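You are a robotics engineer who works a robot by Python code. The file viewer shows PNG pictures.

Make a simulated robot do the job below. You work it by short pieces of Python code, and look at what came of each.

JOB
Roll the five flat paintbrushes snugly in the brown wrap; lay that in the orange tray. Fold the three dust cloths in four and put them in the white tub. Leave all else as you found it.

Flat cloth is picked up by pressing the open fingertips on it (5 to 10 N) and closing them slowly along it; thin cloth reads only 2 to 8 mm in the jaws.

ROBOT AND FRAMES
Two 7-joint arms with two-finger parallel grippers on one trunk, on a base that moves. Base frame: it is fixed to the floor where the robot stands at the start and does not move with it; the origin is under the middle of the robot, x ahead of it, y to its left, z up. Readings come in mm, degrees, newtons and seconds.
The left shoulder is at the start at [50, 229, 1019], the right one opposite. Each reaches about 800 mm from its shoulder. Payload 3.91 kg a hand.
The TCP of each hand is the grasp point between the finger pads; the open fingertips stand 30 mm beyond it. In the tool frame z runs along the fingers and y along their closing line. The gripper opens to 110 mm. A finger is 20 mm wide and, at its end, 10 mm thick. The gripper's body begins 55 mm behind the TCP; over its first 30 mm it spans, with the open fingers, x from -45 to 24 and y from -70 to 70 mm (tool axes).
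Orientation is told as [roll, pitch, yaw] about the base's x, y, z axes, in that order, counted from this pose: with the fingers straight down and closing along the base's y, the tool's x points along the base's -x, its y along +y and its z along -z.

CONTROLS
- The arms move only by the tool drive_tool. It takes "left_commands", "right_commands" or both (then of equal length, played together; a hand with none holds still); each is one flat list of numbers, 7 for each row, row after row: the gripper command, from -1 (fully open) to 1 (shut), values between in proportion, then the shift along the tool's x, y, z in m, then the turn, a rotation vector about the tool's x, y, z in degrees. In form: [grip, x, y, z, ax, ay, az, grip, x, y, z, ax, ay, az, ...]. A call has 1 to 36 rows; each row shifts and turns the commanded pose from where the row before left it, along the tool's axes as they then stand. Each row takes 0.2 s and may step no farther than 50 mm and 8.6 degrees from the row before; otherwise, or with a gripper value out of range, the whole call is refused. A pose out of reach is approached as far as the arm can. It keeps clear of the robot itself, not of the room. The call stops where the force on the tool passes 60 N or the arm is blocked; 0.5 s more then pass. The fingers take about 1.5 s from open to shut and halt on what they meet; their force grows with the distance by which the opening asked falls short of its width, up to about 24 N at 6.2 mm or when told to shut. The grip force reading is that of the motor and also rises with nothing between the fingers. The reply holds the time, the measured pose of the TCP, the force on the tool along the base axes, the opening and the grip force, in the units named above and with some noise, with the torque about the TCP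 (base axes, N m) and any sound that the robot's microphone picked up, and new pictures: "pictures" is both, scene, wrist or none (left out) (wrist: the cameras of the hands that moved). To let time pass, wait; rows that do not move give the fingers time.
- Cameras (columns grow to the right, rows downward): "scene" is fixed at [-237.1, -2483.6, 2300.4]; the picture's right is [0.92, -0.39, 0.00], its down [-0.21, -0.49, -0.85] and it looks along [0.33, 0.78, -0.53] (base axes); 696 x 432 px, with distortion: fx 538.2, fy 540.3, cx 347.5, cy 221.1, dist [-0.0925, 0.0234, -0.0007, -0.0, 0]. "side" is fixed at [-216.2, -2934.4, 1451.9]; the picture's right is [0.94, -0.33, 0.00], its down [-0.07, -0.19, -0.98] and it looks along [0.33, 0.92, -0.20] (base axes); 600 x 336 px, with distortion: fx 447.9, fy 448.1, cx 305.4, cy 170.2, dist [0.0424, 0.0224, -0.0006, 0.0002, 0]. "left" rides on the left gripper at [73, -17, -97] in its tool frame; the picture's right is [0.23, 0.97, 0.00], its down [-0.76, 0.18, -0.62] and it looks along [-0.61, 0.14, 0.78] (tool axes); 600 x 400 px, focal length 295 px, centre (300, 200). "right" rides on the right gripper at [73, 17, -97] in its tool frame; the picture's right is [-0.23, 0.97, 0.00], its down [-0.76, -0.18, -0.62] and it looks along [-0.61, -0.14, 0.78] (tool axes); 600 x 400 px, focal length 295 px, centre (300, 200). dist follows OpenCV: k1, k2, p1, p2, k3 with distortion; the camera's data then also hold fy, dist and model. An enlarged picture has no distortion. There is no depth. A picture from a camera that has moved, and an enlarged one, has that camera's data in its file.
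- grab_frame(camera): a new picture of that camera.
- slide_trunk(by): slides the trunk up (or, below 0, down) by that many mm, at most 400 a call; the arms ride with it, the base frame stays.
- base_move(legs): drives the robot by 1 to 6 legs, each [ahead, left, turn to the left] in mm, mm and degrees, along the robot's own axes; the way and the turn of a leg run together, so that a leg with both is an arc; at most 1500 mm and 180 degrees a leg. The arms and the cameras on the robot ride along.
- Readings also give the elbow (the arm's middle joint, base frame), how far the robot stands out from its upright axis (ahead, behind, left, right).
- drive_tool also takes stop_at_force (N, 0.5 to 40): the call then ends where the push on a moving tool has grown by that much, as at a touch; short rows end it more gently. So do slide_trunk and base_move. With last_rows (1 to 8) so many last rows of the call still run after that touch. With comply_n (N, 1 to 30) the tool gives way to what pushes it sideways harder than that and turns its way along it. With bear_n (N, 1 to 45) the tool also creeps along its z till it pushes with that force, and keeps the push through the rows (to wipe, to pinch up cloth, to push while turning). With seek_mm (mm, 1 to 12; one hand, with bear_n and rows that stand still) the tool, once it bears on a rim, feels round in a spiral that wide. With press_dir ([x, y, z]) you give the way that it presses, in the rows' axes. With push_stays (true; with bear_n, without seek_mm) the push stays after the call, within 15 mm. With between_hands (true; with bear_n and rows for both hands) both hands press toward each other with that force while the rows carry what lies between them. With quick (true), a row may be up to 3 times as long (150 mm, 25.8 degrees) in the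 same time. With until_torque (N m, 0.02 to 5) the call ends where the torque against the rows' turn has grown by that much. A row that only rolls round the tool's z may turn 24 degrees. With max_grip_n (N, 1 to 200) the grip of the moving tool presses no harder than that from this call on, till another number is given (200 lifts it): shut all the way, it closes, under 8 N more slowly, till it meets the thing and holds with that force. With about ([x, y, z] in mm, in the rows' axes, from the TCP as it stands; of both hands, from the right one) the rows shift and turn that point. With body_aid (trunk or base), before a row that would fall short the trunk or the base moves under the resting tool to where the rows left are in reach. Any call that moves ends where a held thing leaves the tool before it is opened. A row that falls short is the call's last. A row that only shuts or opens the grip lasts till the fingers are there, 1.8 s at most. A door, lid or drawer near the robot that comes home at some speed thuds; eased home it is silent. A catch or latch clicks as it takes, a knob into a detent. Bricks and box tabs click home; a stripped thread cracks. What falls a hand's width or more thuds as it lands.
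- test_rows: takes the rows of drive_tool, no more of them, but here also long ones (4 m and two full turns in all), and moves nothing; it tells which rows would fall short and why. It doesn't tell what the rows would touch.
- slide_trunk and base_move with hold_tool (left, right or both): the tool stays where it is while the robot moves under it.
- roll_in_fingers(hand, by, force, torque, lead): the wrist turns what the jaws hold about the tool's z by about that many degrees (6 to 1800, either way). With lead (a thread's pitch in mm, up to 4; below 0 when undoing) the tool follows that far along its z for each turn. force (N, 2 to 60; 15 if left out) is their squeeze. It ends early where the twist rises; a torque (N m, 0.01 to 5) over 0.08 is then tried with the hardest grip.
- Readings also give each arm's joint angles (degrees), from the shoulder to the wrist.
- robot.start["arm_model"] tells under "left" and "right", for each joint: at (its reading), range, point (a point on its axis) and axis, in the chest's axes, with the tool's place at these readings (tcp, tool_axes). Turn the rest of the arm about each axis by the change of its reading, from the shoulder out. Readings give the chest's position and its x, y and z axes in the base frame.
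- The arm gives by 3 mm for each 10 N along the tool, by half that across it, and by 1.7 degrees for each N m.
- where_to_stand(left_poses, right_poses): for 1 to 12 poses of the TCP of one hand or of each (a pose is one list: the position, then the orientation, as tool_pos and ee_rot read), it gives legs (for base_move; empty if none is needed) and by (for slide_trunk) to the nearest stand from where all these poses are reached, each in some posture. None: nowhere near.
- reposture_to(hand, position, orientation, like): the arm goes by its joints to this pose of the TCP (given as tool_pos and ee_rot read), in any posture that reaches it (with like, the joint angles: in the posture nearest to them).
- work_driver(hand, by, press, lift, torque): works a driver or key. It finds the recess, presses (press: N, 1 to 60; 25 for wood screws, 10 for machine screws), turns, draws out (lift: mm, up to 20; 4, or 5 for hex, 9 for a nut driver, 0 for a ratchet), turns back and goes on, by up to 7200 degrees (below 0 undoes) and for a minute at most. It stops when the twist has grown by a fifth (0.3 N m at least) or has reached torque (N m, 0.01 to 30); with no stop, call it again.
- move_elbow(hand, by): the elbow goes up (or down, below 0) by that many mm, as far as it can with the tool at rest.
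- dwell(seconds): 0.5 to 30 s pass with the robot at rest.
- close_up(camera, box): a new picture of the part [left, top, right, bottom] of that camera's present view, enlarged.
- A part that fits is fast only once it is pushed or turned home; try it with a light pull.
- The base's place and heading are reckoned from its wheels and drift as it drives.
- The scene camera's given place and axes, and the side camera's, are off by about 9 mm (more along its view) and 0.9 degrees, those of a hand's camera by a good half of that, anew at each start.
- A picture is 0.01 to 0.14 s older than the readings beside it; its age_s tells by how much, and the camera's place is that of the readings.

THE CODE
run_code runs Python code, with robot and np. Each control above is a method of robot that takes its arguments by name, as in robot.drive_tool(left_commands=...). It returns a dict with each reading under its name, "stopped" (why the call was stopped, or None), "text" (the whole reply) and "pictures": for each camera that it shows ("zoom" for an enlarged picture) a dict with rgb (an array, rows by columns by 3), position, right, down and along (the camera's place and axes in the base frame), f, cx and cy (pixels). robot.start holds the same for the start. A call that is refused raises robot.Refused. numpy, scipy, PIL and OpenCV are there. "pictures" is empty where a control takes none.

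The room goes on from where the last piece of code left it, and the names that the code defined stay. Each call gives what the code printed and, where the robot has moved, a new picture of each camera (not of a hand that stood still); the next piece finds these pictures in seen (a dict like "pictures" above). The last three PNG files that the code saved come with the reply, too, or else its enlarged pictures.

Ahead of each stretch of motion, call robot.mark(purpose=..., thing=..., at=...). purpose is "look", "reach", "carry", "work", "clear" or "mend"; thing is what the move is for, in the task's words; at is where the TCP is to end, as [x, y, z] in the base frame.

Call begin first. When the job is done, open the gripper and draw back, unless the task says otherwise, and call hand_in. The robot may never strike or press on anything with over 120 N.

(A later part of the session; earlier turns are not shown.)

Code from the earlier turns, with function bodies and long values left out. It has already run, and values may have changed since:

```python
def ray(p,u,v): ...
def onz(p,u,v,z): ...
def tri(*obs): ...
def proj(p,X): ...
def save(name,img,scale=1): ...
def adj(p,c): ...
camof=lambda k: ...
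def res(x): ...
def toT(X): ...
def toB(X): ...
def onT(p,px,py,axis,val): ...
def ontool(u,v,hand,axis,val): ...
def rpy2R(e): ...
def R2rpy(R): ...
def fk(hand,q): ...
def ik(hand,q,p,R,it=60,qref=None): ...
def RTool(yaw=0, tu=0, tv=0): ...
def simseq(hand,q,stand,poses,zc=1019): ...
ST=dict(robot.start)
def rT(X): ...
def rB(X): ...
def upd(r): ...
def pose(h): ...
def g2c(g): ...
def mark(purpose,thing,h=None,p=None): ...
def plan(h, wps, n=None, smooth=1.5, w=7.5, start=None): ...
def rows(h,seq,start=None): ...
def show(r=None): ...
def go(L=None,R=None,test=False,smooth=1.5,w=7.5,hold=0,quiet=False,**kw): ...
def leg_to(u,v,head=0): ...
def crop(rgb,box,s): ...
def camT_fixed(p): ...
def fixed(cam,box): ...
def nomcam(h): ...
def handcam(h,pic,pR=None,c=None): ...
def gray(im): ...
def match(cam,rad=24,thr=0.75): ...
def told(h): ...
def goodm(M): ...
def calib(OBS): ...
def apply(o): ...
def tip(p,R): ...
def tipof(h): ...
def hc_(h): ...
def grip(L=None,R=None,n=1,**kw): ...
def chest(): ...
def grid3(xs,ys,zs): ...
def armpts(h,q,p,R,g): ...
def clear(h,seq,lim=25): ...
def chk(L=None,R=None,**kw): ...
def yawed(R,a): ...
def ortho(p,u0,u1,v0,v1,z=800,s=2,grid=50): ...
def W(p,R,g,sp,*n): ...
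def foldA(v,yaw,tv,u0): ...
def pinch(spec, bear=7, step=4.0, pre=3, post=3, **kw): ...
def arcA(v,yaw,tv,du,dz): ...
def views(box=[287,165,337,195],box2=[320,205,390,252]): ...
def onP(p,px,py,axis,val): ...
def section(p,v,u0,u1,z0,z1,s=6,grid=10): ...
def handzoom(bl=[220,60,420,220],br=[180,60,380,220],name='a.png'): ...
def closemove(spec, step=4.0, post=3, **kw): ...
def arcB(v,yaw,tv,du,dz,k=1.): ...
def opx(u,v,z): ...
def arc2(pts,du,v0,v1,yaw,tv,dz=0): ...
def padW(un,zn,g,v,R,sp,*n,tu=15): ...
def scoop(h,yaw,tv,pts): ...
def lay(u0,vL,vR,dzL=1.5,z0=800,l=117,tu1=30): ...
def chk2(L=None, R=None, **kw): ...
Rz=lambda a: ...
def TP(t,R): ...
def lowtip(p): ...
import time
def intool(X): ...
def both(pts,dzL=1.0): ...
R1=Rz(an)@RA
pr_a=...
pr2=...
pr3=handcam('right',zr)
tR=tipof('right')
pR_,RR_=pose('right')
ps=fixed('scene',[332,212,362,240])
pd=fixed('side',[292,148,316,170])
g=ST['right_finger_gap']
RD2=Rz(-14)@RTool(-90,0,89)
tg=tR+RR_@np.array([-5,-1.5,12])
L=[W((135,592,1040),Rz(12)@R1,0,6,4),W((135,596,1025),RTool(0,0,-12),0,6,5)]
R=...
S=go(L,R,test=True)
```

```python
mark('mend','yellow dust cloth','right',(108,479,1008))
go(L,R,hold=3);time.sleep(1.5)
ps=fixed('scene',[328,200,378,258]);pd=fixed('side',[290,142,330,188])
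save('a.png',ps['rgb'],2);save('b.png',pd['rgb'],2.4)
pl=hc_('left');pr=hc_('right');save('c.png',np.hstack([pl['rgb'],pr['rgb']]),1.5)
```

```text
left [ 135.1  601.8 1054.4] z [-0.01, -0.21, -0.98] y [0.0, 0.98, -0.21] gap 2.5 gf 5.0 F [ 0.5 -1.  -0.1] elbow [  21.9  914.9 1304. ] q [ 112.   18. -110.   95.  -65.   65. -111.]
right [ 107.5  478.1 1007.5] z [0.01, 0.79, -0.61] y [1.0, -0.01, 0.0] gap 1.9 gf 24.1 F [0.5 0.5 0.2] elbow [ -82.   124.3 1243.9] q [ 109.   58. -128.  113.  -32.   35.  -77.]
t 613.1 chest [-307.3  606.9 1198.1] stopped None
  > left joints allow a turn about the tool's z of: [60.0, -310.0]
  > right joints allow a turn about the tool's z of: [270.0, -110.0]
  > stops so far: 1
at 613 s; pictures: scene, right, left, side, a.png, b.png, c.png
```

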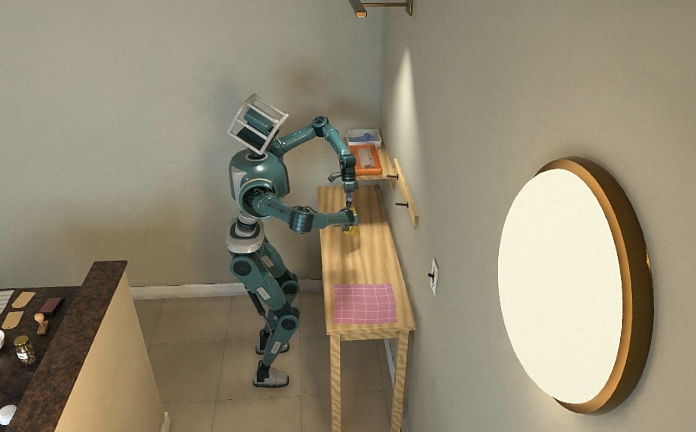

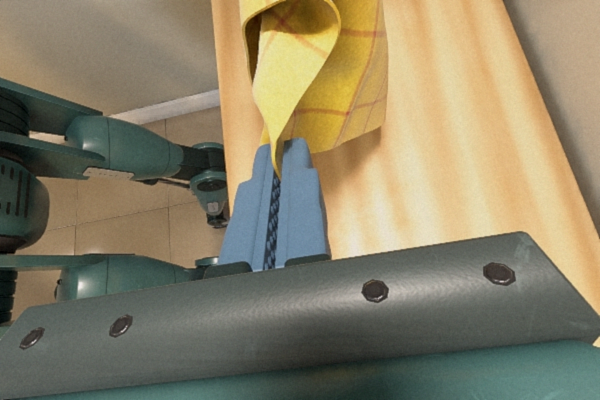

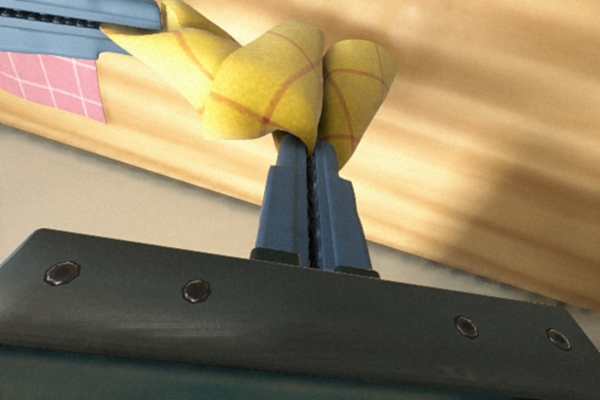

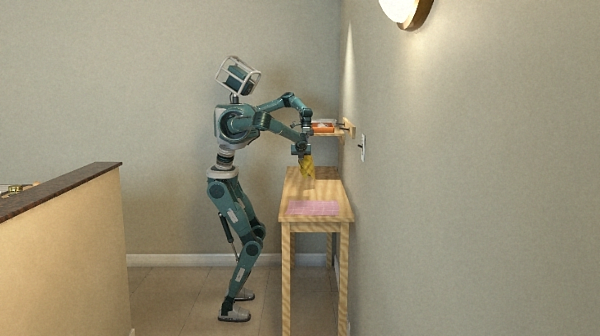

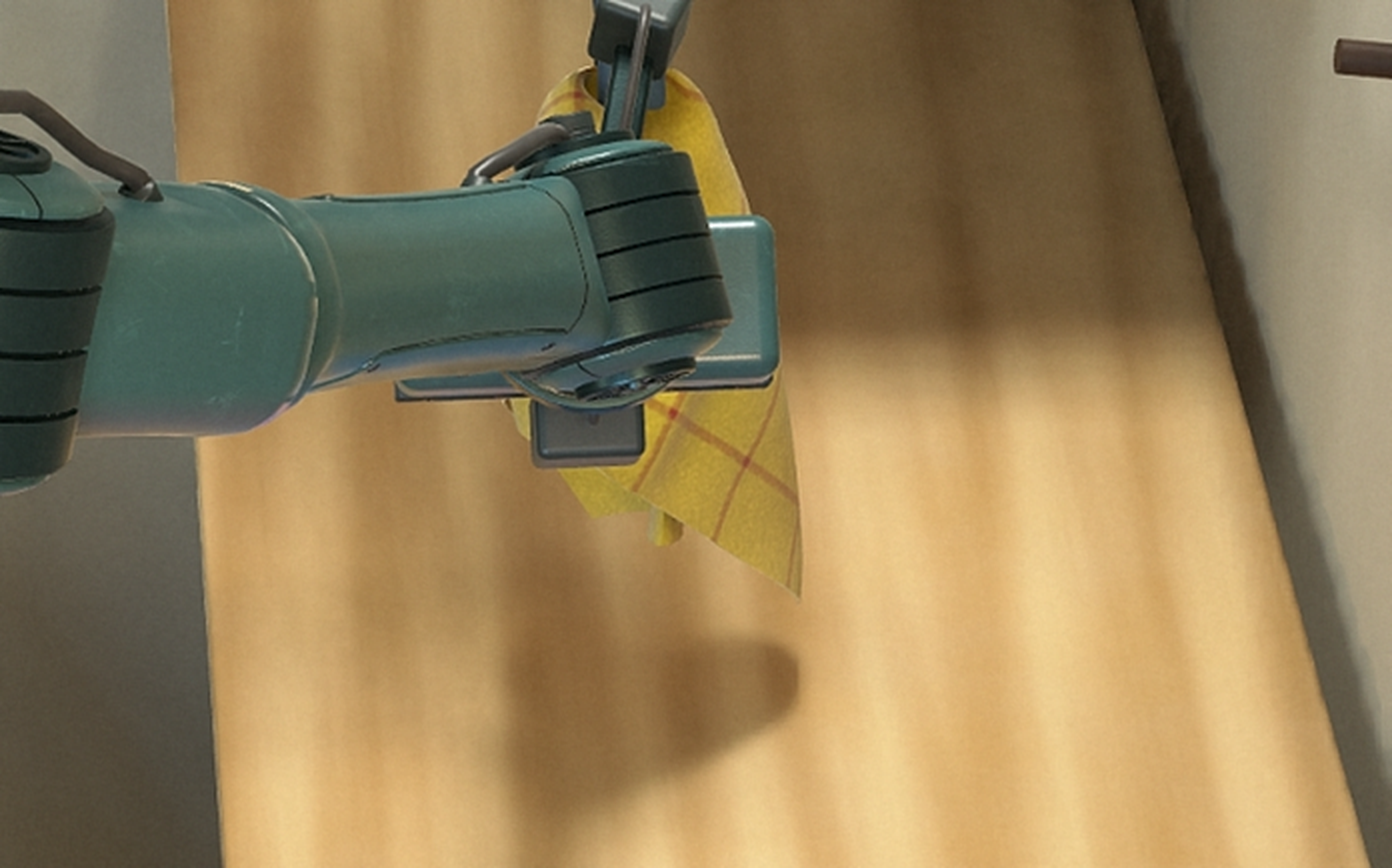

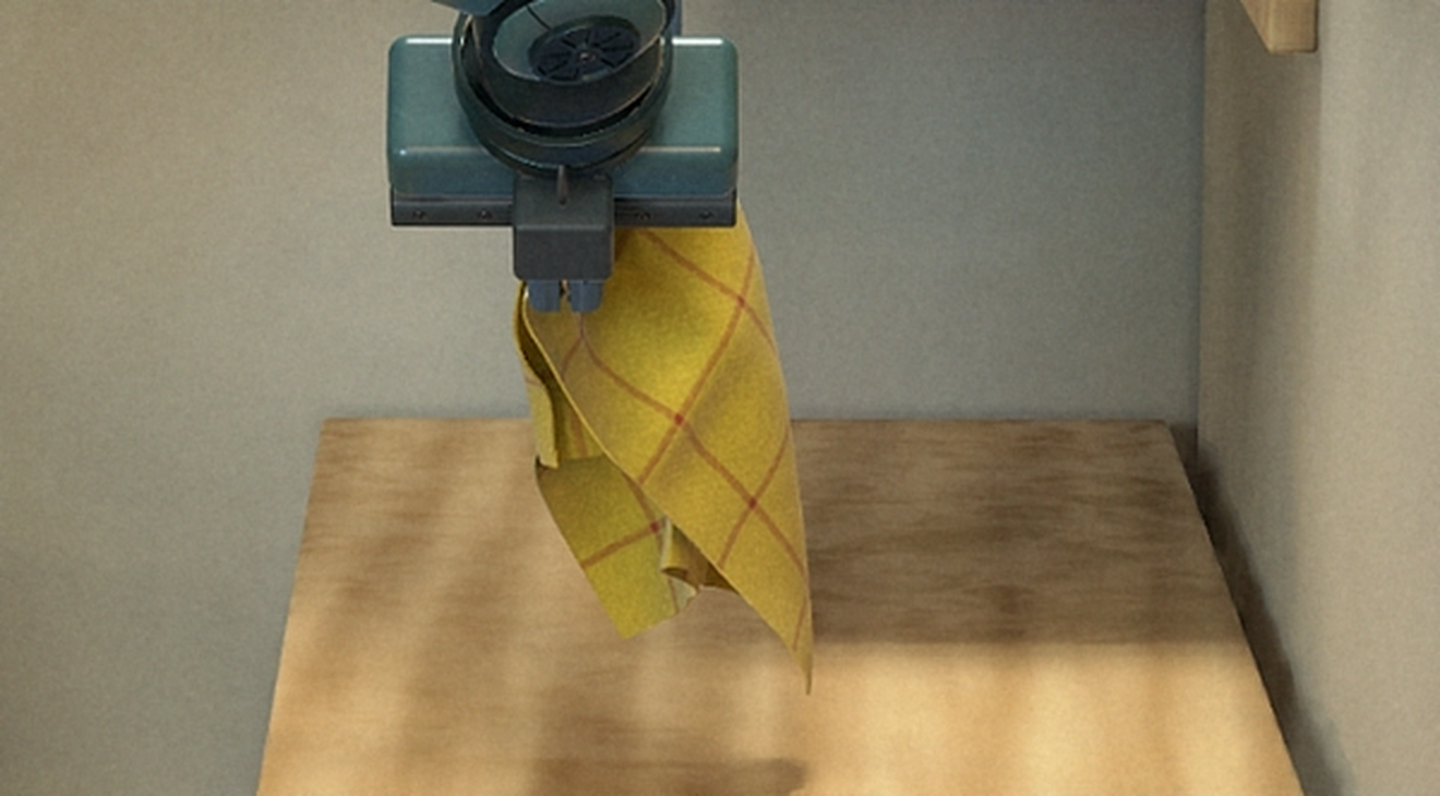

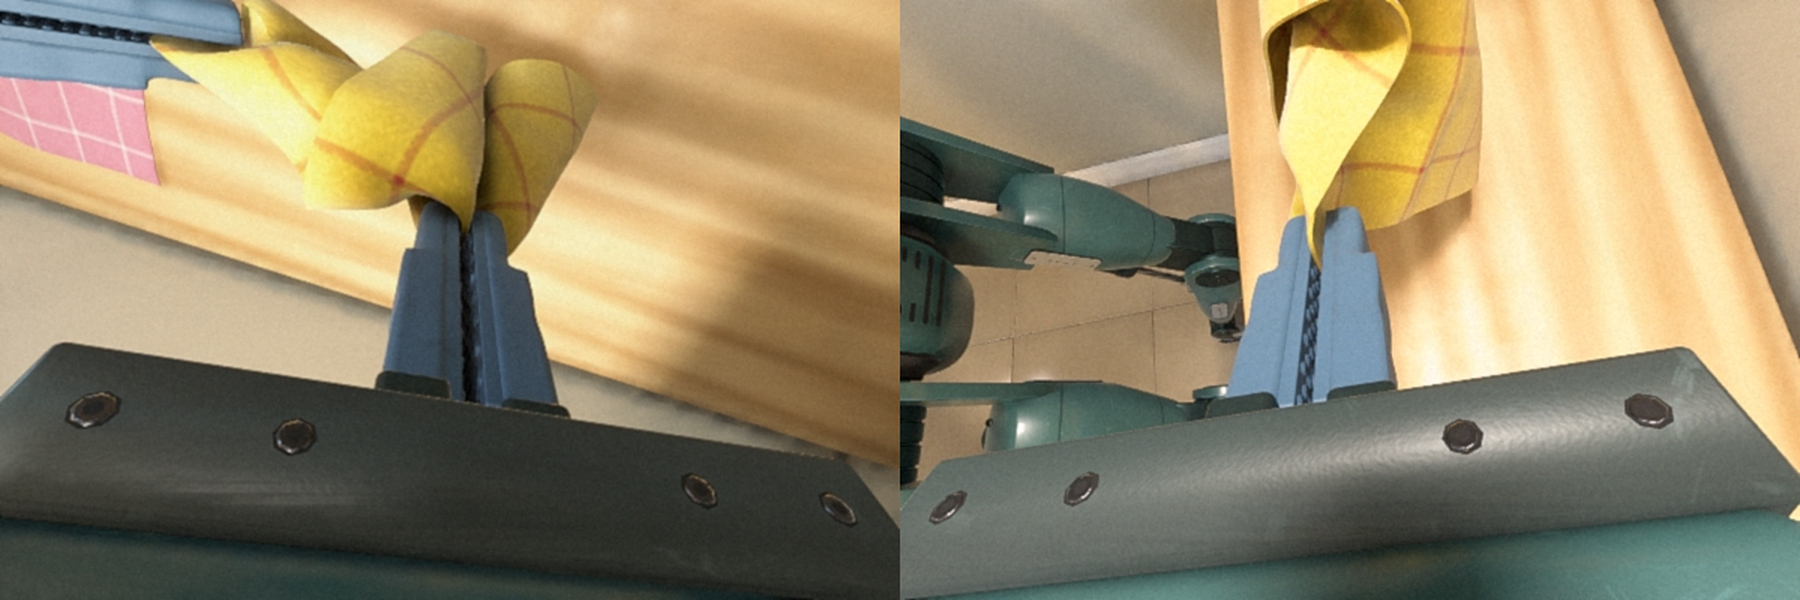

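```python
P=[(180,545,995,16),(165,542,975,12),(128,540,930,12),(132,540,908,9),(165,540,872,12),(205,540,828,12)]
L=[W((u,v,z),RTool(0,2,-10),0,sp) for u,v,z,sp in P]
dz=[-30,-25,-15,-5,10,25]
R=[W((u-27,v-93,z+d),RTool(-90,0,50),0,sp) for (u,v,z,sp),d in zip(P,dz)]
c=chk2(L,R)
if c>8:
    mark('mend','yellow dust cloth','left',(204,545,858))
    go(L,R,hold=1)
    ps=fixed('scene',[322,225,385,285]);save('a.png',ortho(ps,0,320,380,680,z=802,s=3,grid=20))
    pl=hc_('left');save('b.png',ortho(pl,20,300,400,680,z=802,s=3.4,grid=20))
    pd=fixed('side',[285,165,335,205]);save('c.png',pd['rgb'],2)
```

```text
25 rows every row is in reach
left clear {('fore', 'shelf'): (16, 24)} ikerr 0 q end [  87.   -2. -119.   61.  -74.   54. -121.]
right clear {} ikerr 0 q end [  84.   49. -120.   82.  -23.   44. -102.]
between hands (74, 'fing', 'fing', 4)
left [205.  545.8 857.6] z [0.03, -0.17, -0.98] y [0.01, 0.99, -0.17] gap 3.4 gf 6.8 F [ 0.4 -2.   1.1] elbow [  49.   808.9 1172.1] q [  87.   -2. -118.   61.  -74.   54. -121.]
right [179.5 425.  872.5] z [-0.0, 0.77, -0.64] y [1.0, 0.0, -0.0] gap 1.9 gf 24.3 F [ 0.   0.9 -0.8] elbow [ -42.9  155.4 1157.1] q [  81.   50. -116.   81.  -27.   45.  -99.]
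t 618.6 chest [-307.3  606.9 1197.9] stopped None
  > left joints allow a turn about the tool's z of: [50.0, -300.0]
  > right joints allow a turn about the tool's z of: [290.0, -80.0]
  > stops so far: 1
at 619 s; pictures: scene, right, left, side, a.png, b.png, c.png
```

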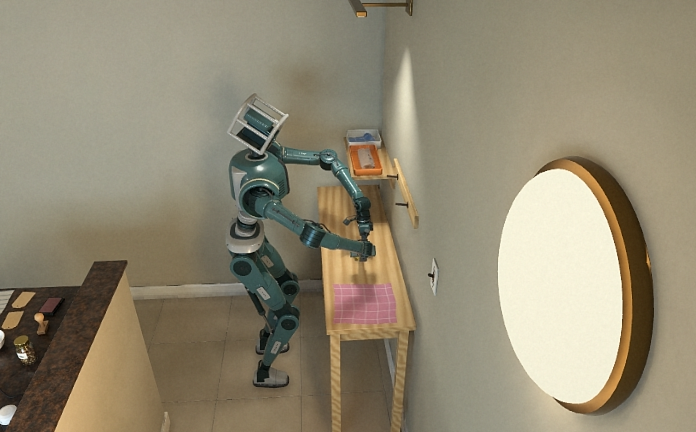

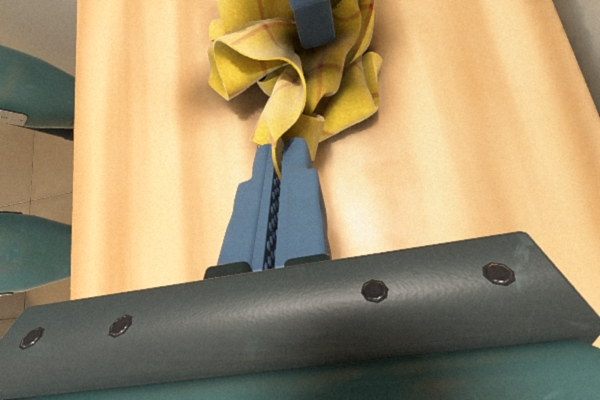

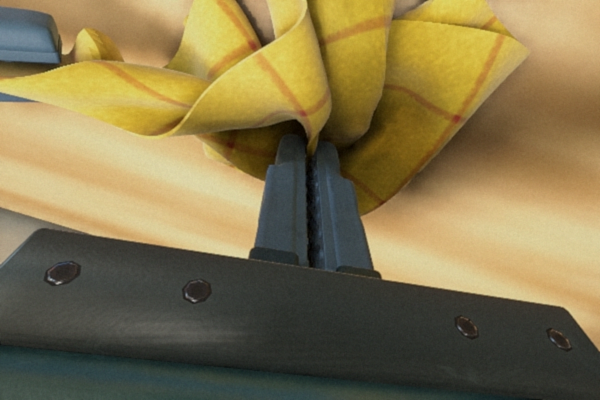

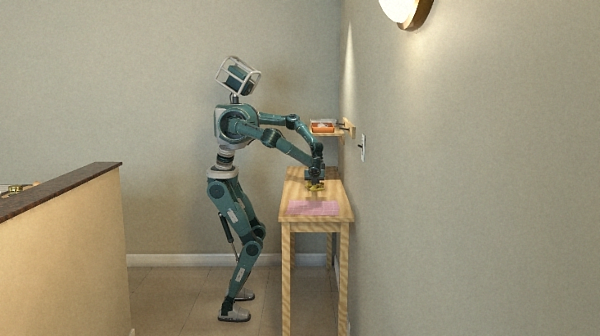

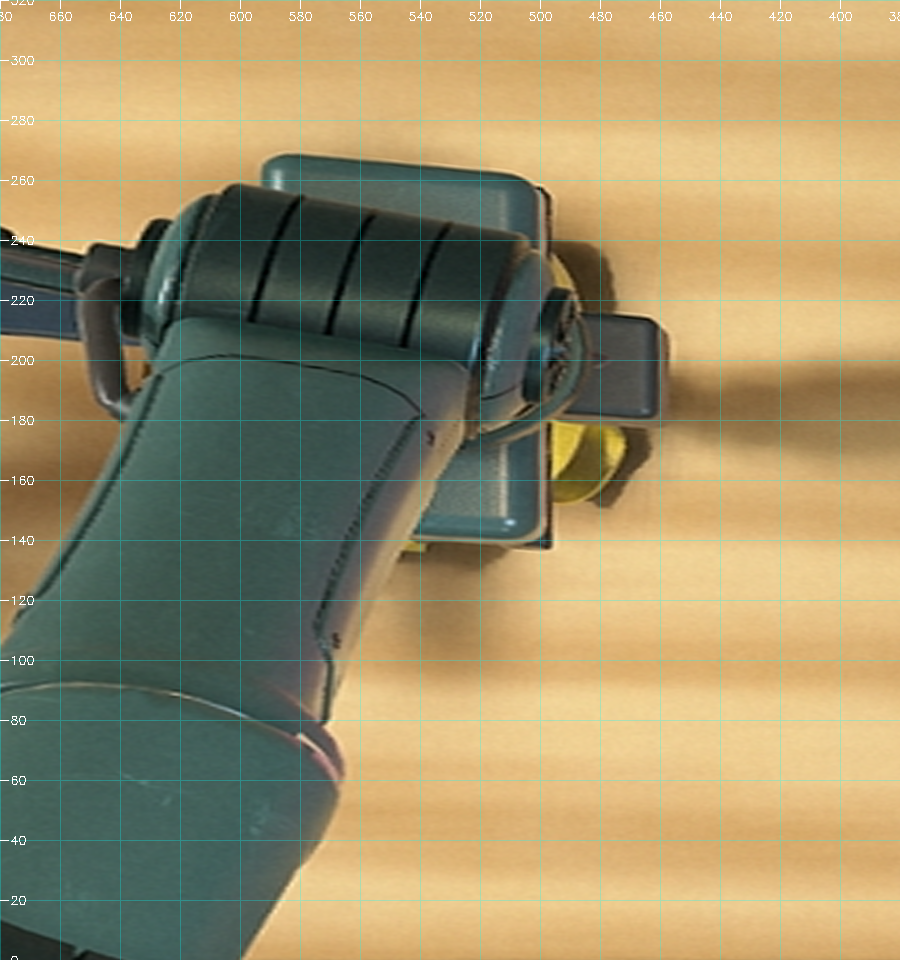

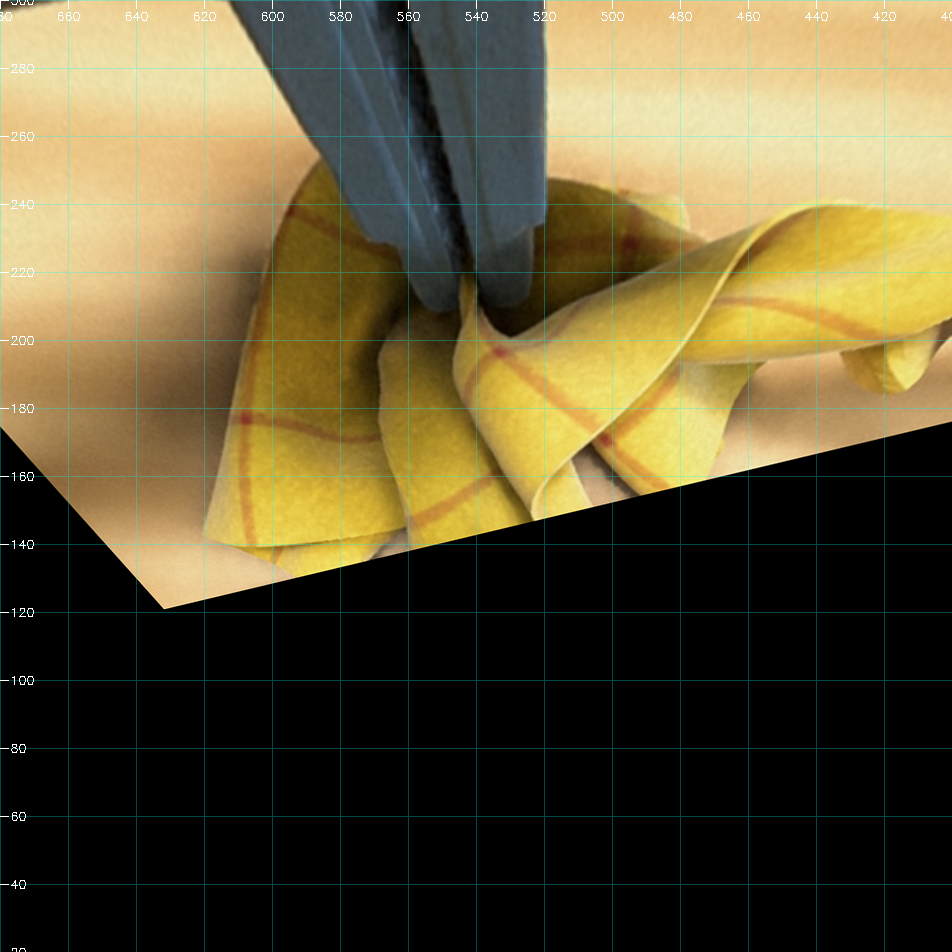

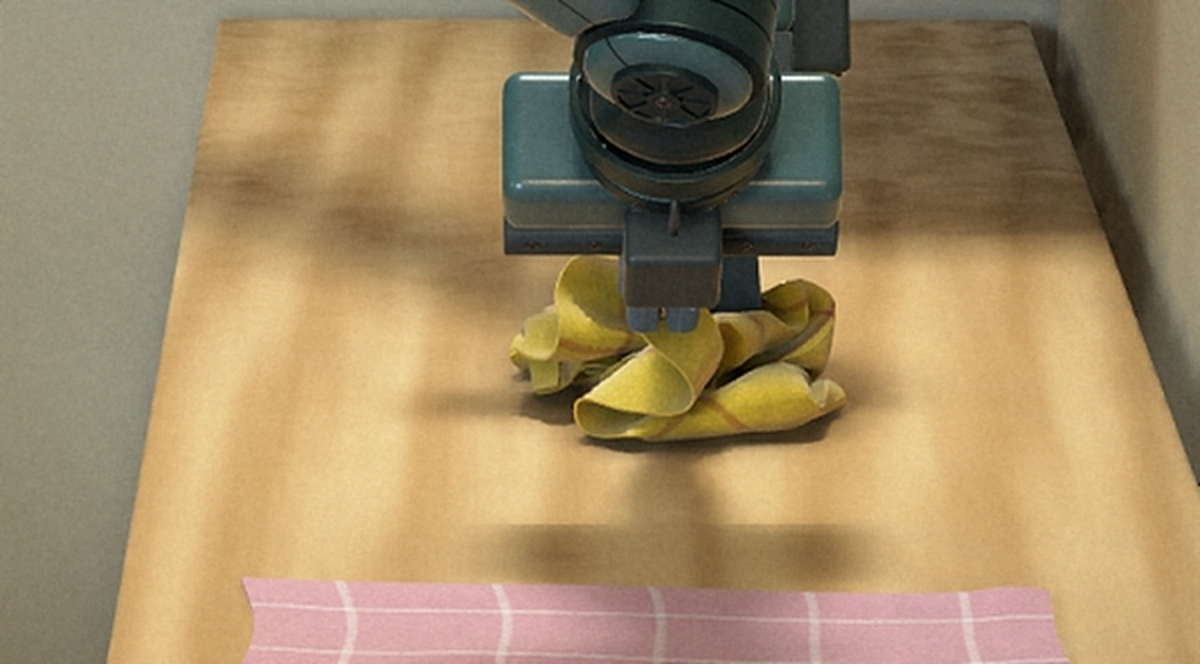

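```python
L=[W((205,541,836),RTool(0,2,-10),18,6,2),W((195,548,880),RTool(0,2,-10),24,16),W((135,545,905),RTool(0,4,-10),26,20)]
R=[W((178,447,853),RTool(-90,0,50),0,6,3),W((172,420,868),RTool(-90,0,45),0,10)]
c=chk2(L,R,smooth=1.0)
if c>8:
    mark('mend','yellow dust cloth','left',(133,550,935))
    go(L,R,hold=1,smooth=1.0)
    pl=hc_('left');save('b.png',pl['rgb'],2)
    pr=hc_('right');save('a.png',pr['rgb'],2)
    pd=fixed('side',[300,178,324,196]);save('c.png',pd['rgb'],2)
```

```text
10 rows every row is in reach
left clear {('fore', 'shelf'): (15, 1)} ikerr 0 q end [ 102.    5. -119.   90.  -79.   52. -101.]
right clear {} ikerr 0 q end [  88.   53. -120.   86.  -33.   46.  -94.]
between hands (69, 'fing', 'fing', 3)
left [132.2 550.1 933.9] z [0.07, -0.17, -0.98] y [0.01, 0.98, -0.17] gap 26.4 gf 0.0 F [ 0.6 -0.9  0.3] elbow [  46.7  844.1 1257.1] q [ 102.    4. -120.   90.  -78.   51. -100.]
right [171.9 398.3 889.6] z [-0.0, 0.71, -0.71] y [1.0, 0.0, 0.0] gap 1.9 gf 24.2 F [0.2 0.4 0.2] elbow [ -53.4  142.6 1184.9] q [  89.   53. -122.   86.  -32.   45.  -94.]
t 621.4 chest [-306.8  606.6 1199.4] stopped None
  > left joints allow a turn about the tool's z of: [70.0, -290.0]
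  > right joints allow a turn about the tool's z of: [280.0, -90.0]
  > stops so far: 1
at 621 s; pictures: scene, right, left, side, b.png, a.png, c.png
```

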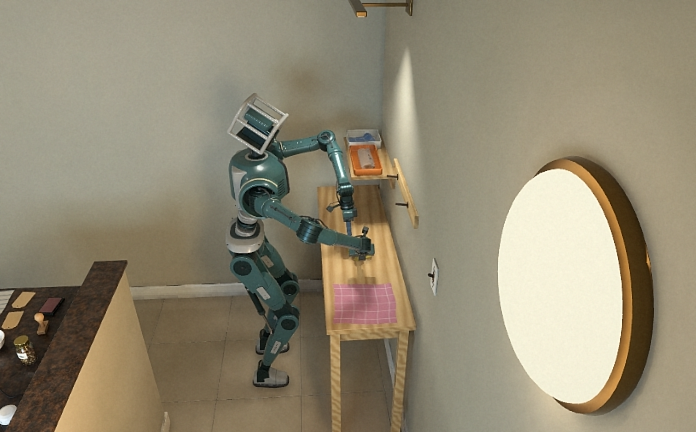

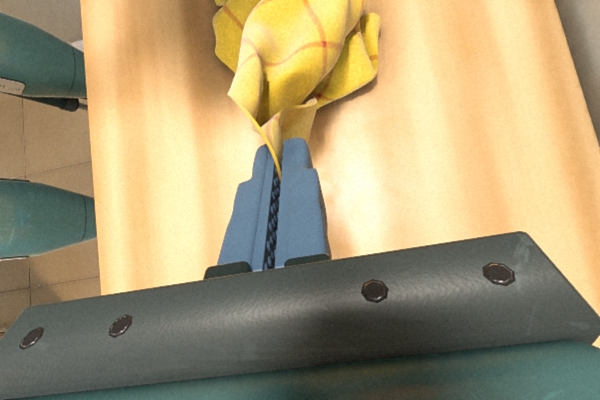

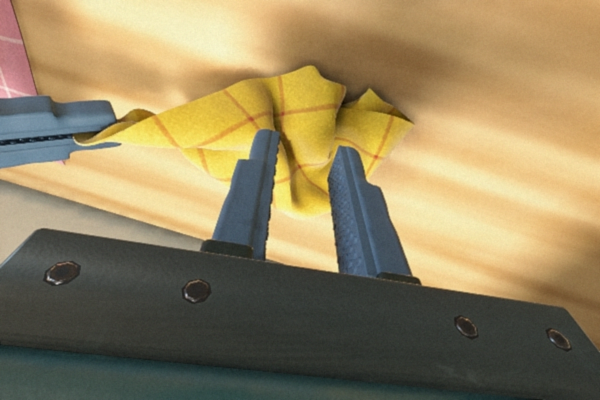

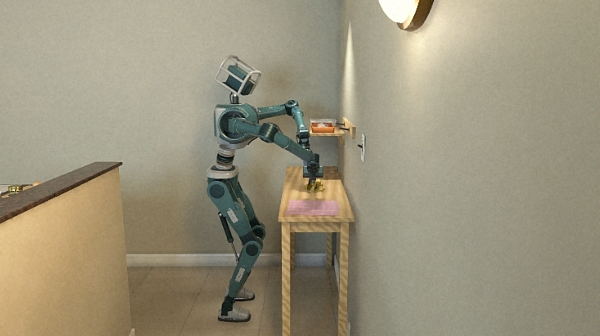

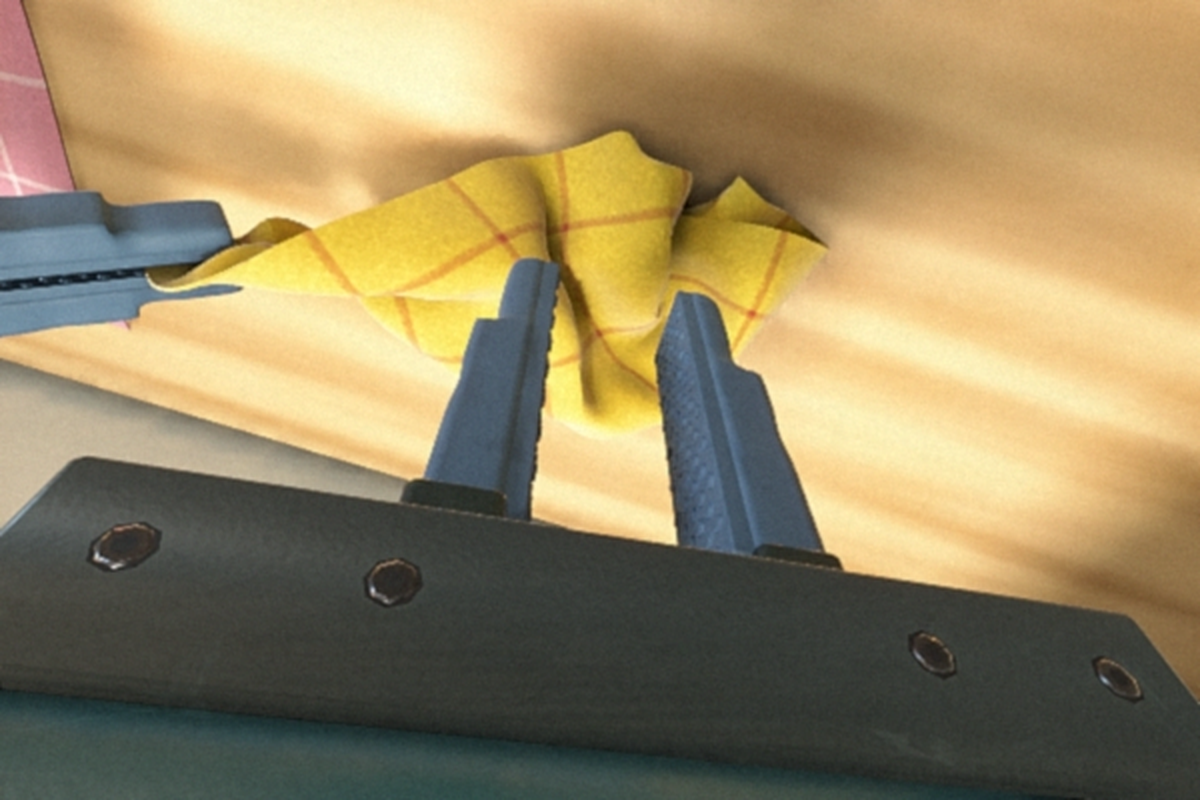

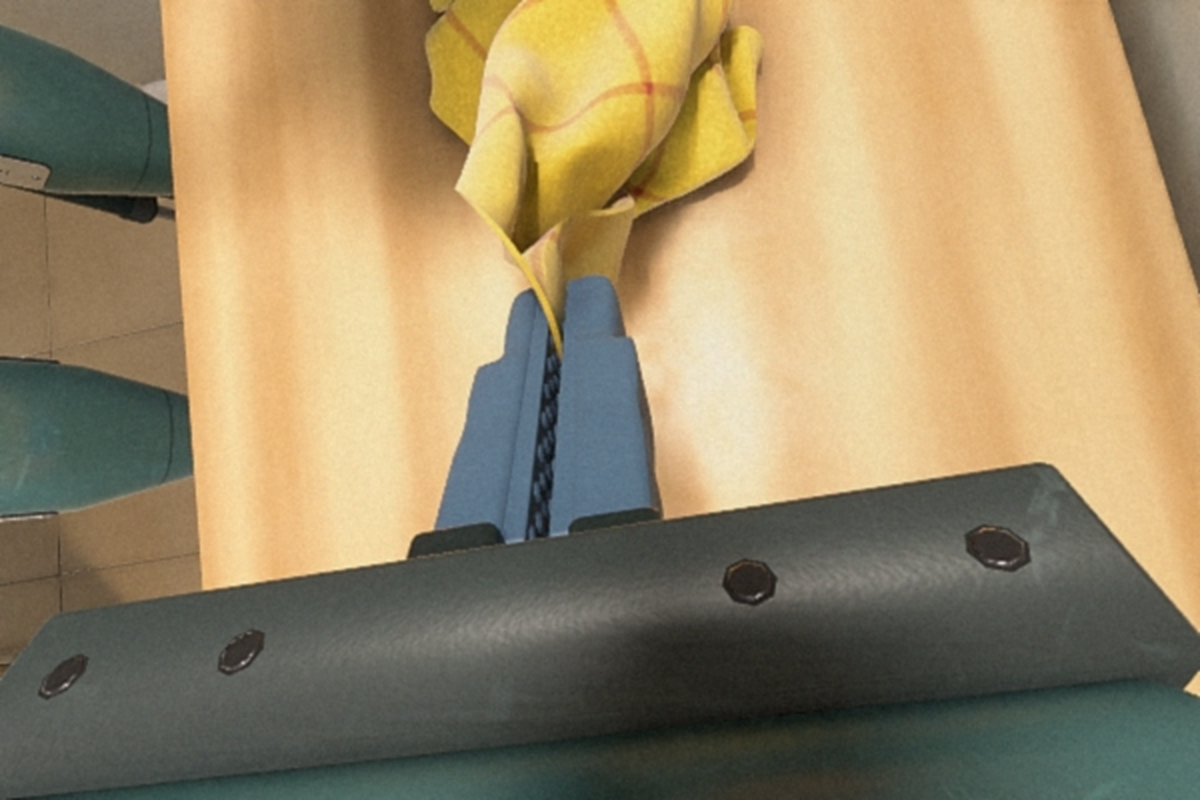

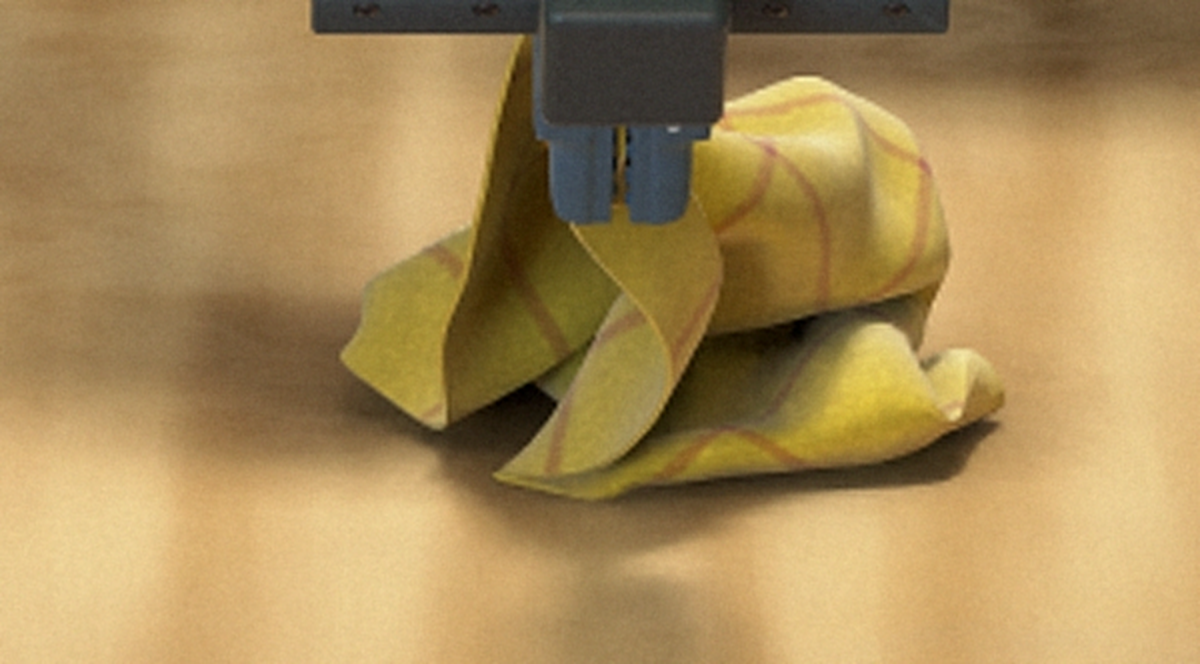

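```python
zl=robot.close_up(camera='left',box=[215,40,425,180])['pictures']['zoom'];pl2=handcam('left',zl);save('a.png',pl2['rgb'],2.2)
save('b.png',ortho(pl,100,260,420,640,z=815,s=5,grid=10))
ps=fixed('scene',[340,244,370,270]);save('c.png',ps['rgb'],2)
```

```text
at 621 s; pictures: a.png, b.png, c.png
```

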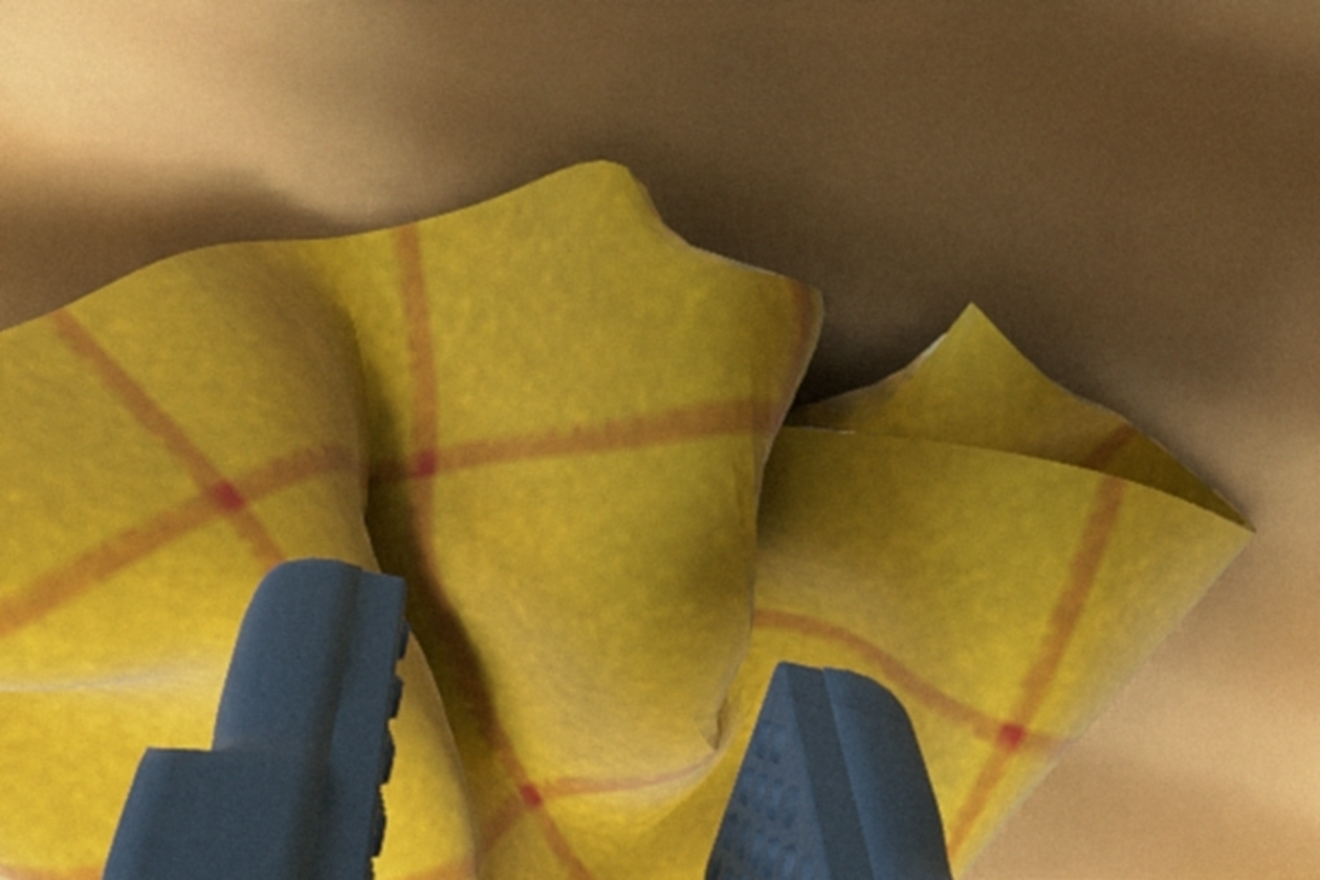

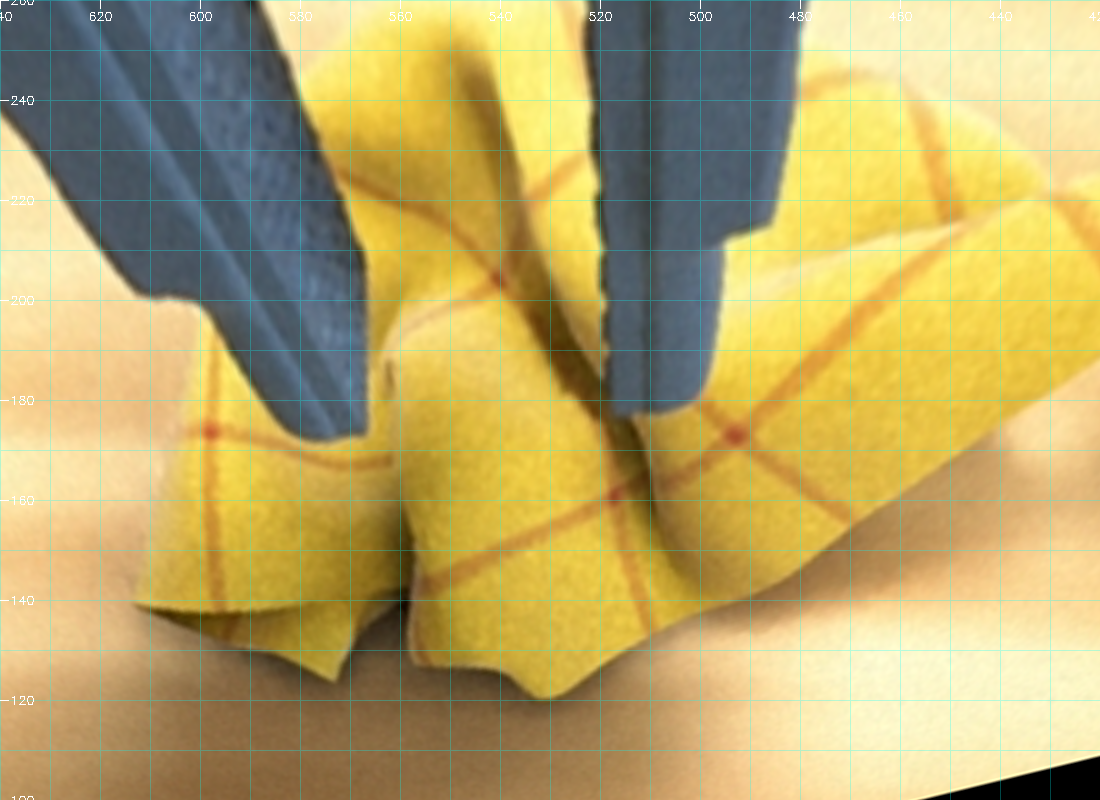

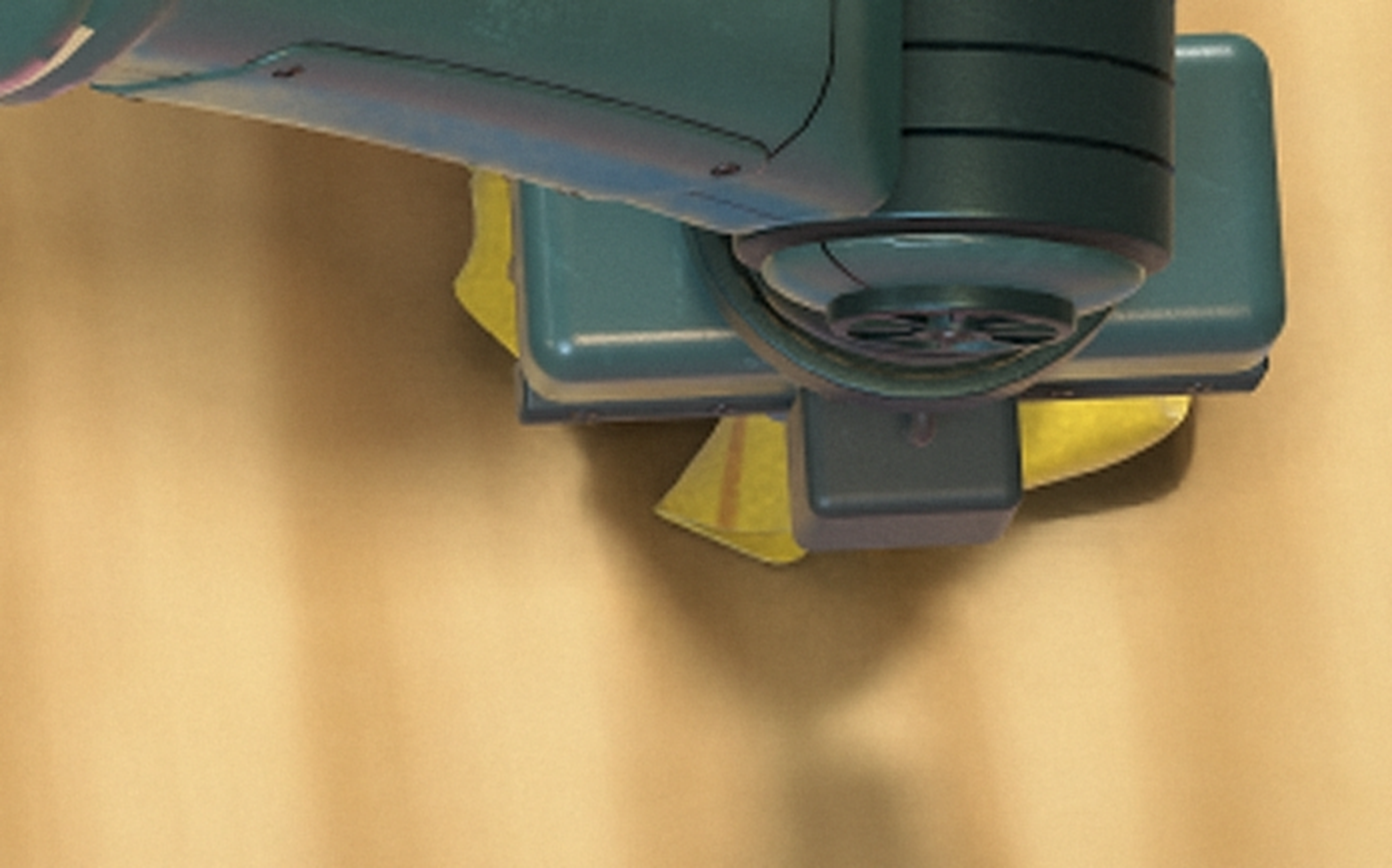

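```python
R=[W((150,385,858),RTool(-90,0,36),0,12),W((118,322,850),RTool(-90,0,22),0,12)]
L=[W((120,548,900),RTool(25,4,-8),26,8),W((100,545,885),RTool(55,4,-6),26,8)]
c=chk2(L,R)
if c>8:
    mark('mend','yellow dust cloth','right',(118,311,878))
    go(L,R,hold=1)
    pl=hc_('left');save('b.png',ortho(pl,40,280,400,640,z=806,s=4,grid=20))
    ps=fixed('scene',[325,240,385,285]);save('c.png',ps['rgb'],1.6)
    pd=fixed('side',[294,176,328,200]);save('a.png',pd['rgb'],2)
```

```text
11 rows every row is in reach
left clear {} ikerr 0 q end [ 106.   -2. -126.   94.  -77.   47.  -38.]
right clear {} ikerr 0 q end [ 107.   61. -140.  100.  -61.   44.  -72.]
between hands (99, 'body', 'cam', 0)
left [ 97.9 548.4 914.6] z [0.07, -0.1, -0.99] y [-0.81, 0.57, -0.12] gap 26.4 gf 0.1 F [ 0.5 -0.7  0.2] elbow [  42.   814.2 1273.9] q [ 106.   -2. -126.   94.  -78.   48.  -38.]
right [117.6 310.7 877.8] z [0.0, 0.37, -0.93] y [1.0, -0.0, 0.0] gap 1.9 gf 24.0 F [0.5 0.4 0. ] elbow [-109.7  103.3 1200.1] q [  95.   66. -124.  100.  -70.   50.  -68.]
t 624.2 chest [-306.8  606.7 1199.3] stopped None
  > left joints allow a turn about the tool's z of: [130.0, -230.0]
  > right joints allow a turn about the tool's z of: [240.0, -100.0]
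  > stops so far: 1
at 624 s; pictures: scene, right, left, side, b.png, c.png, a.png
```

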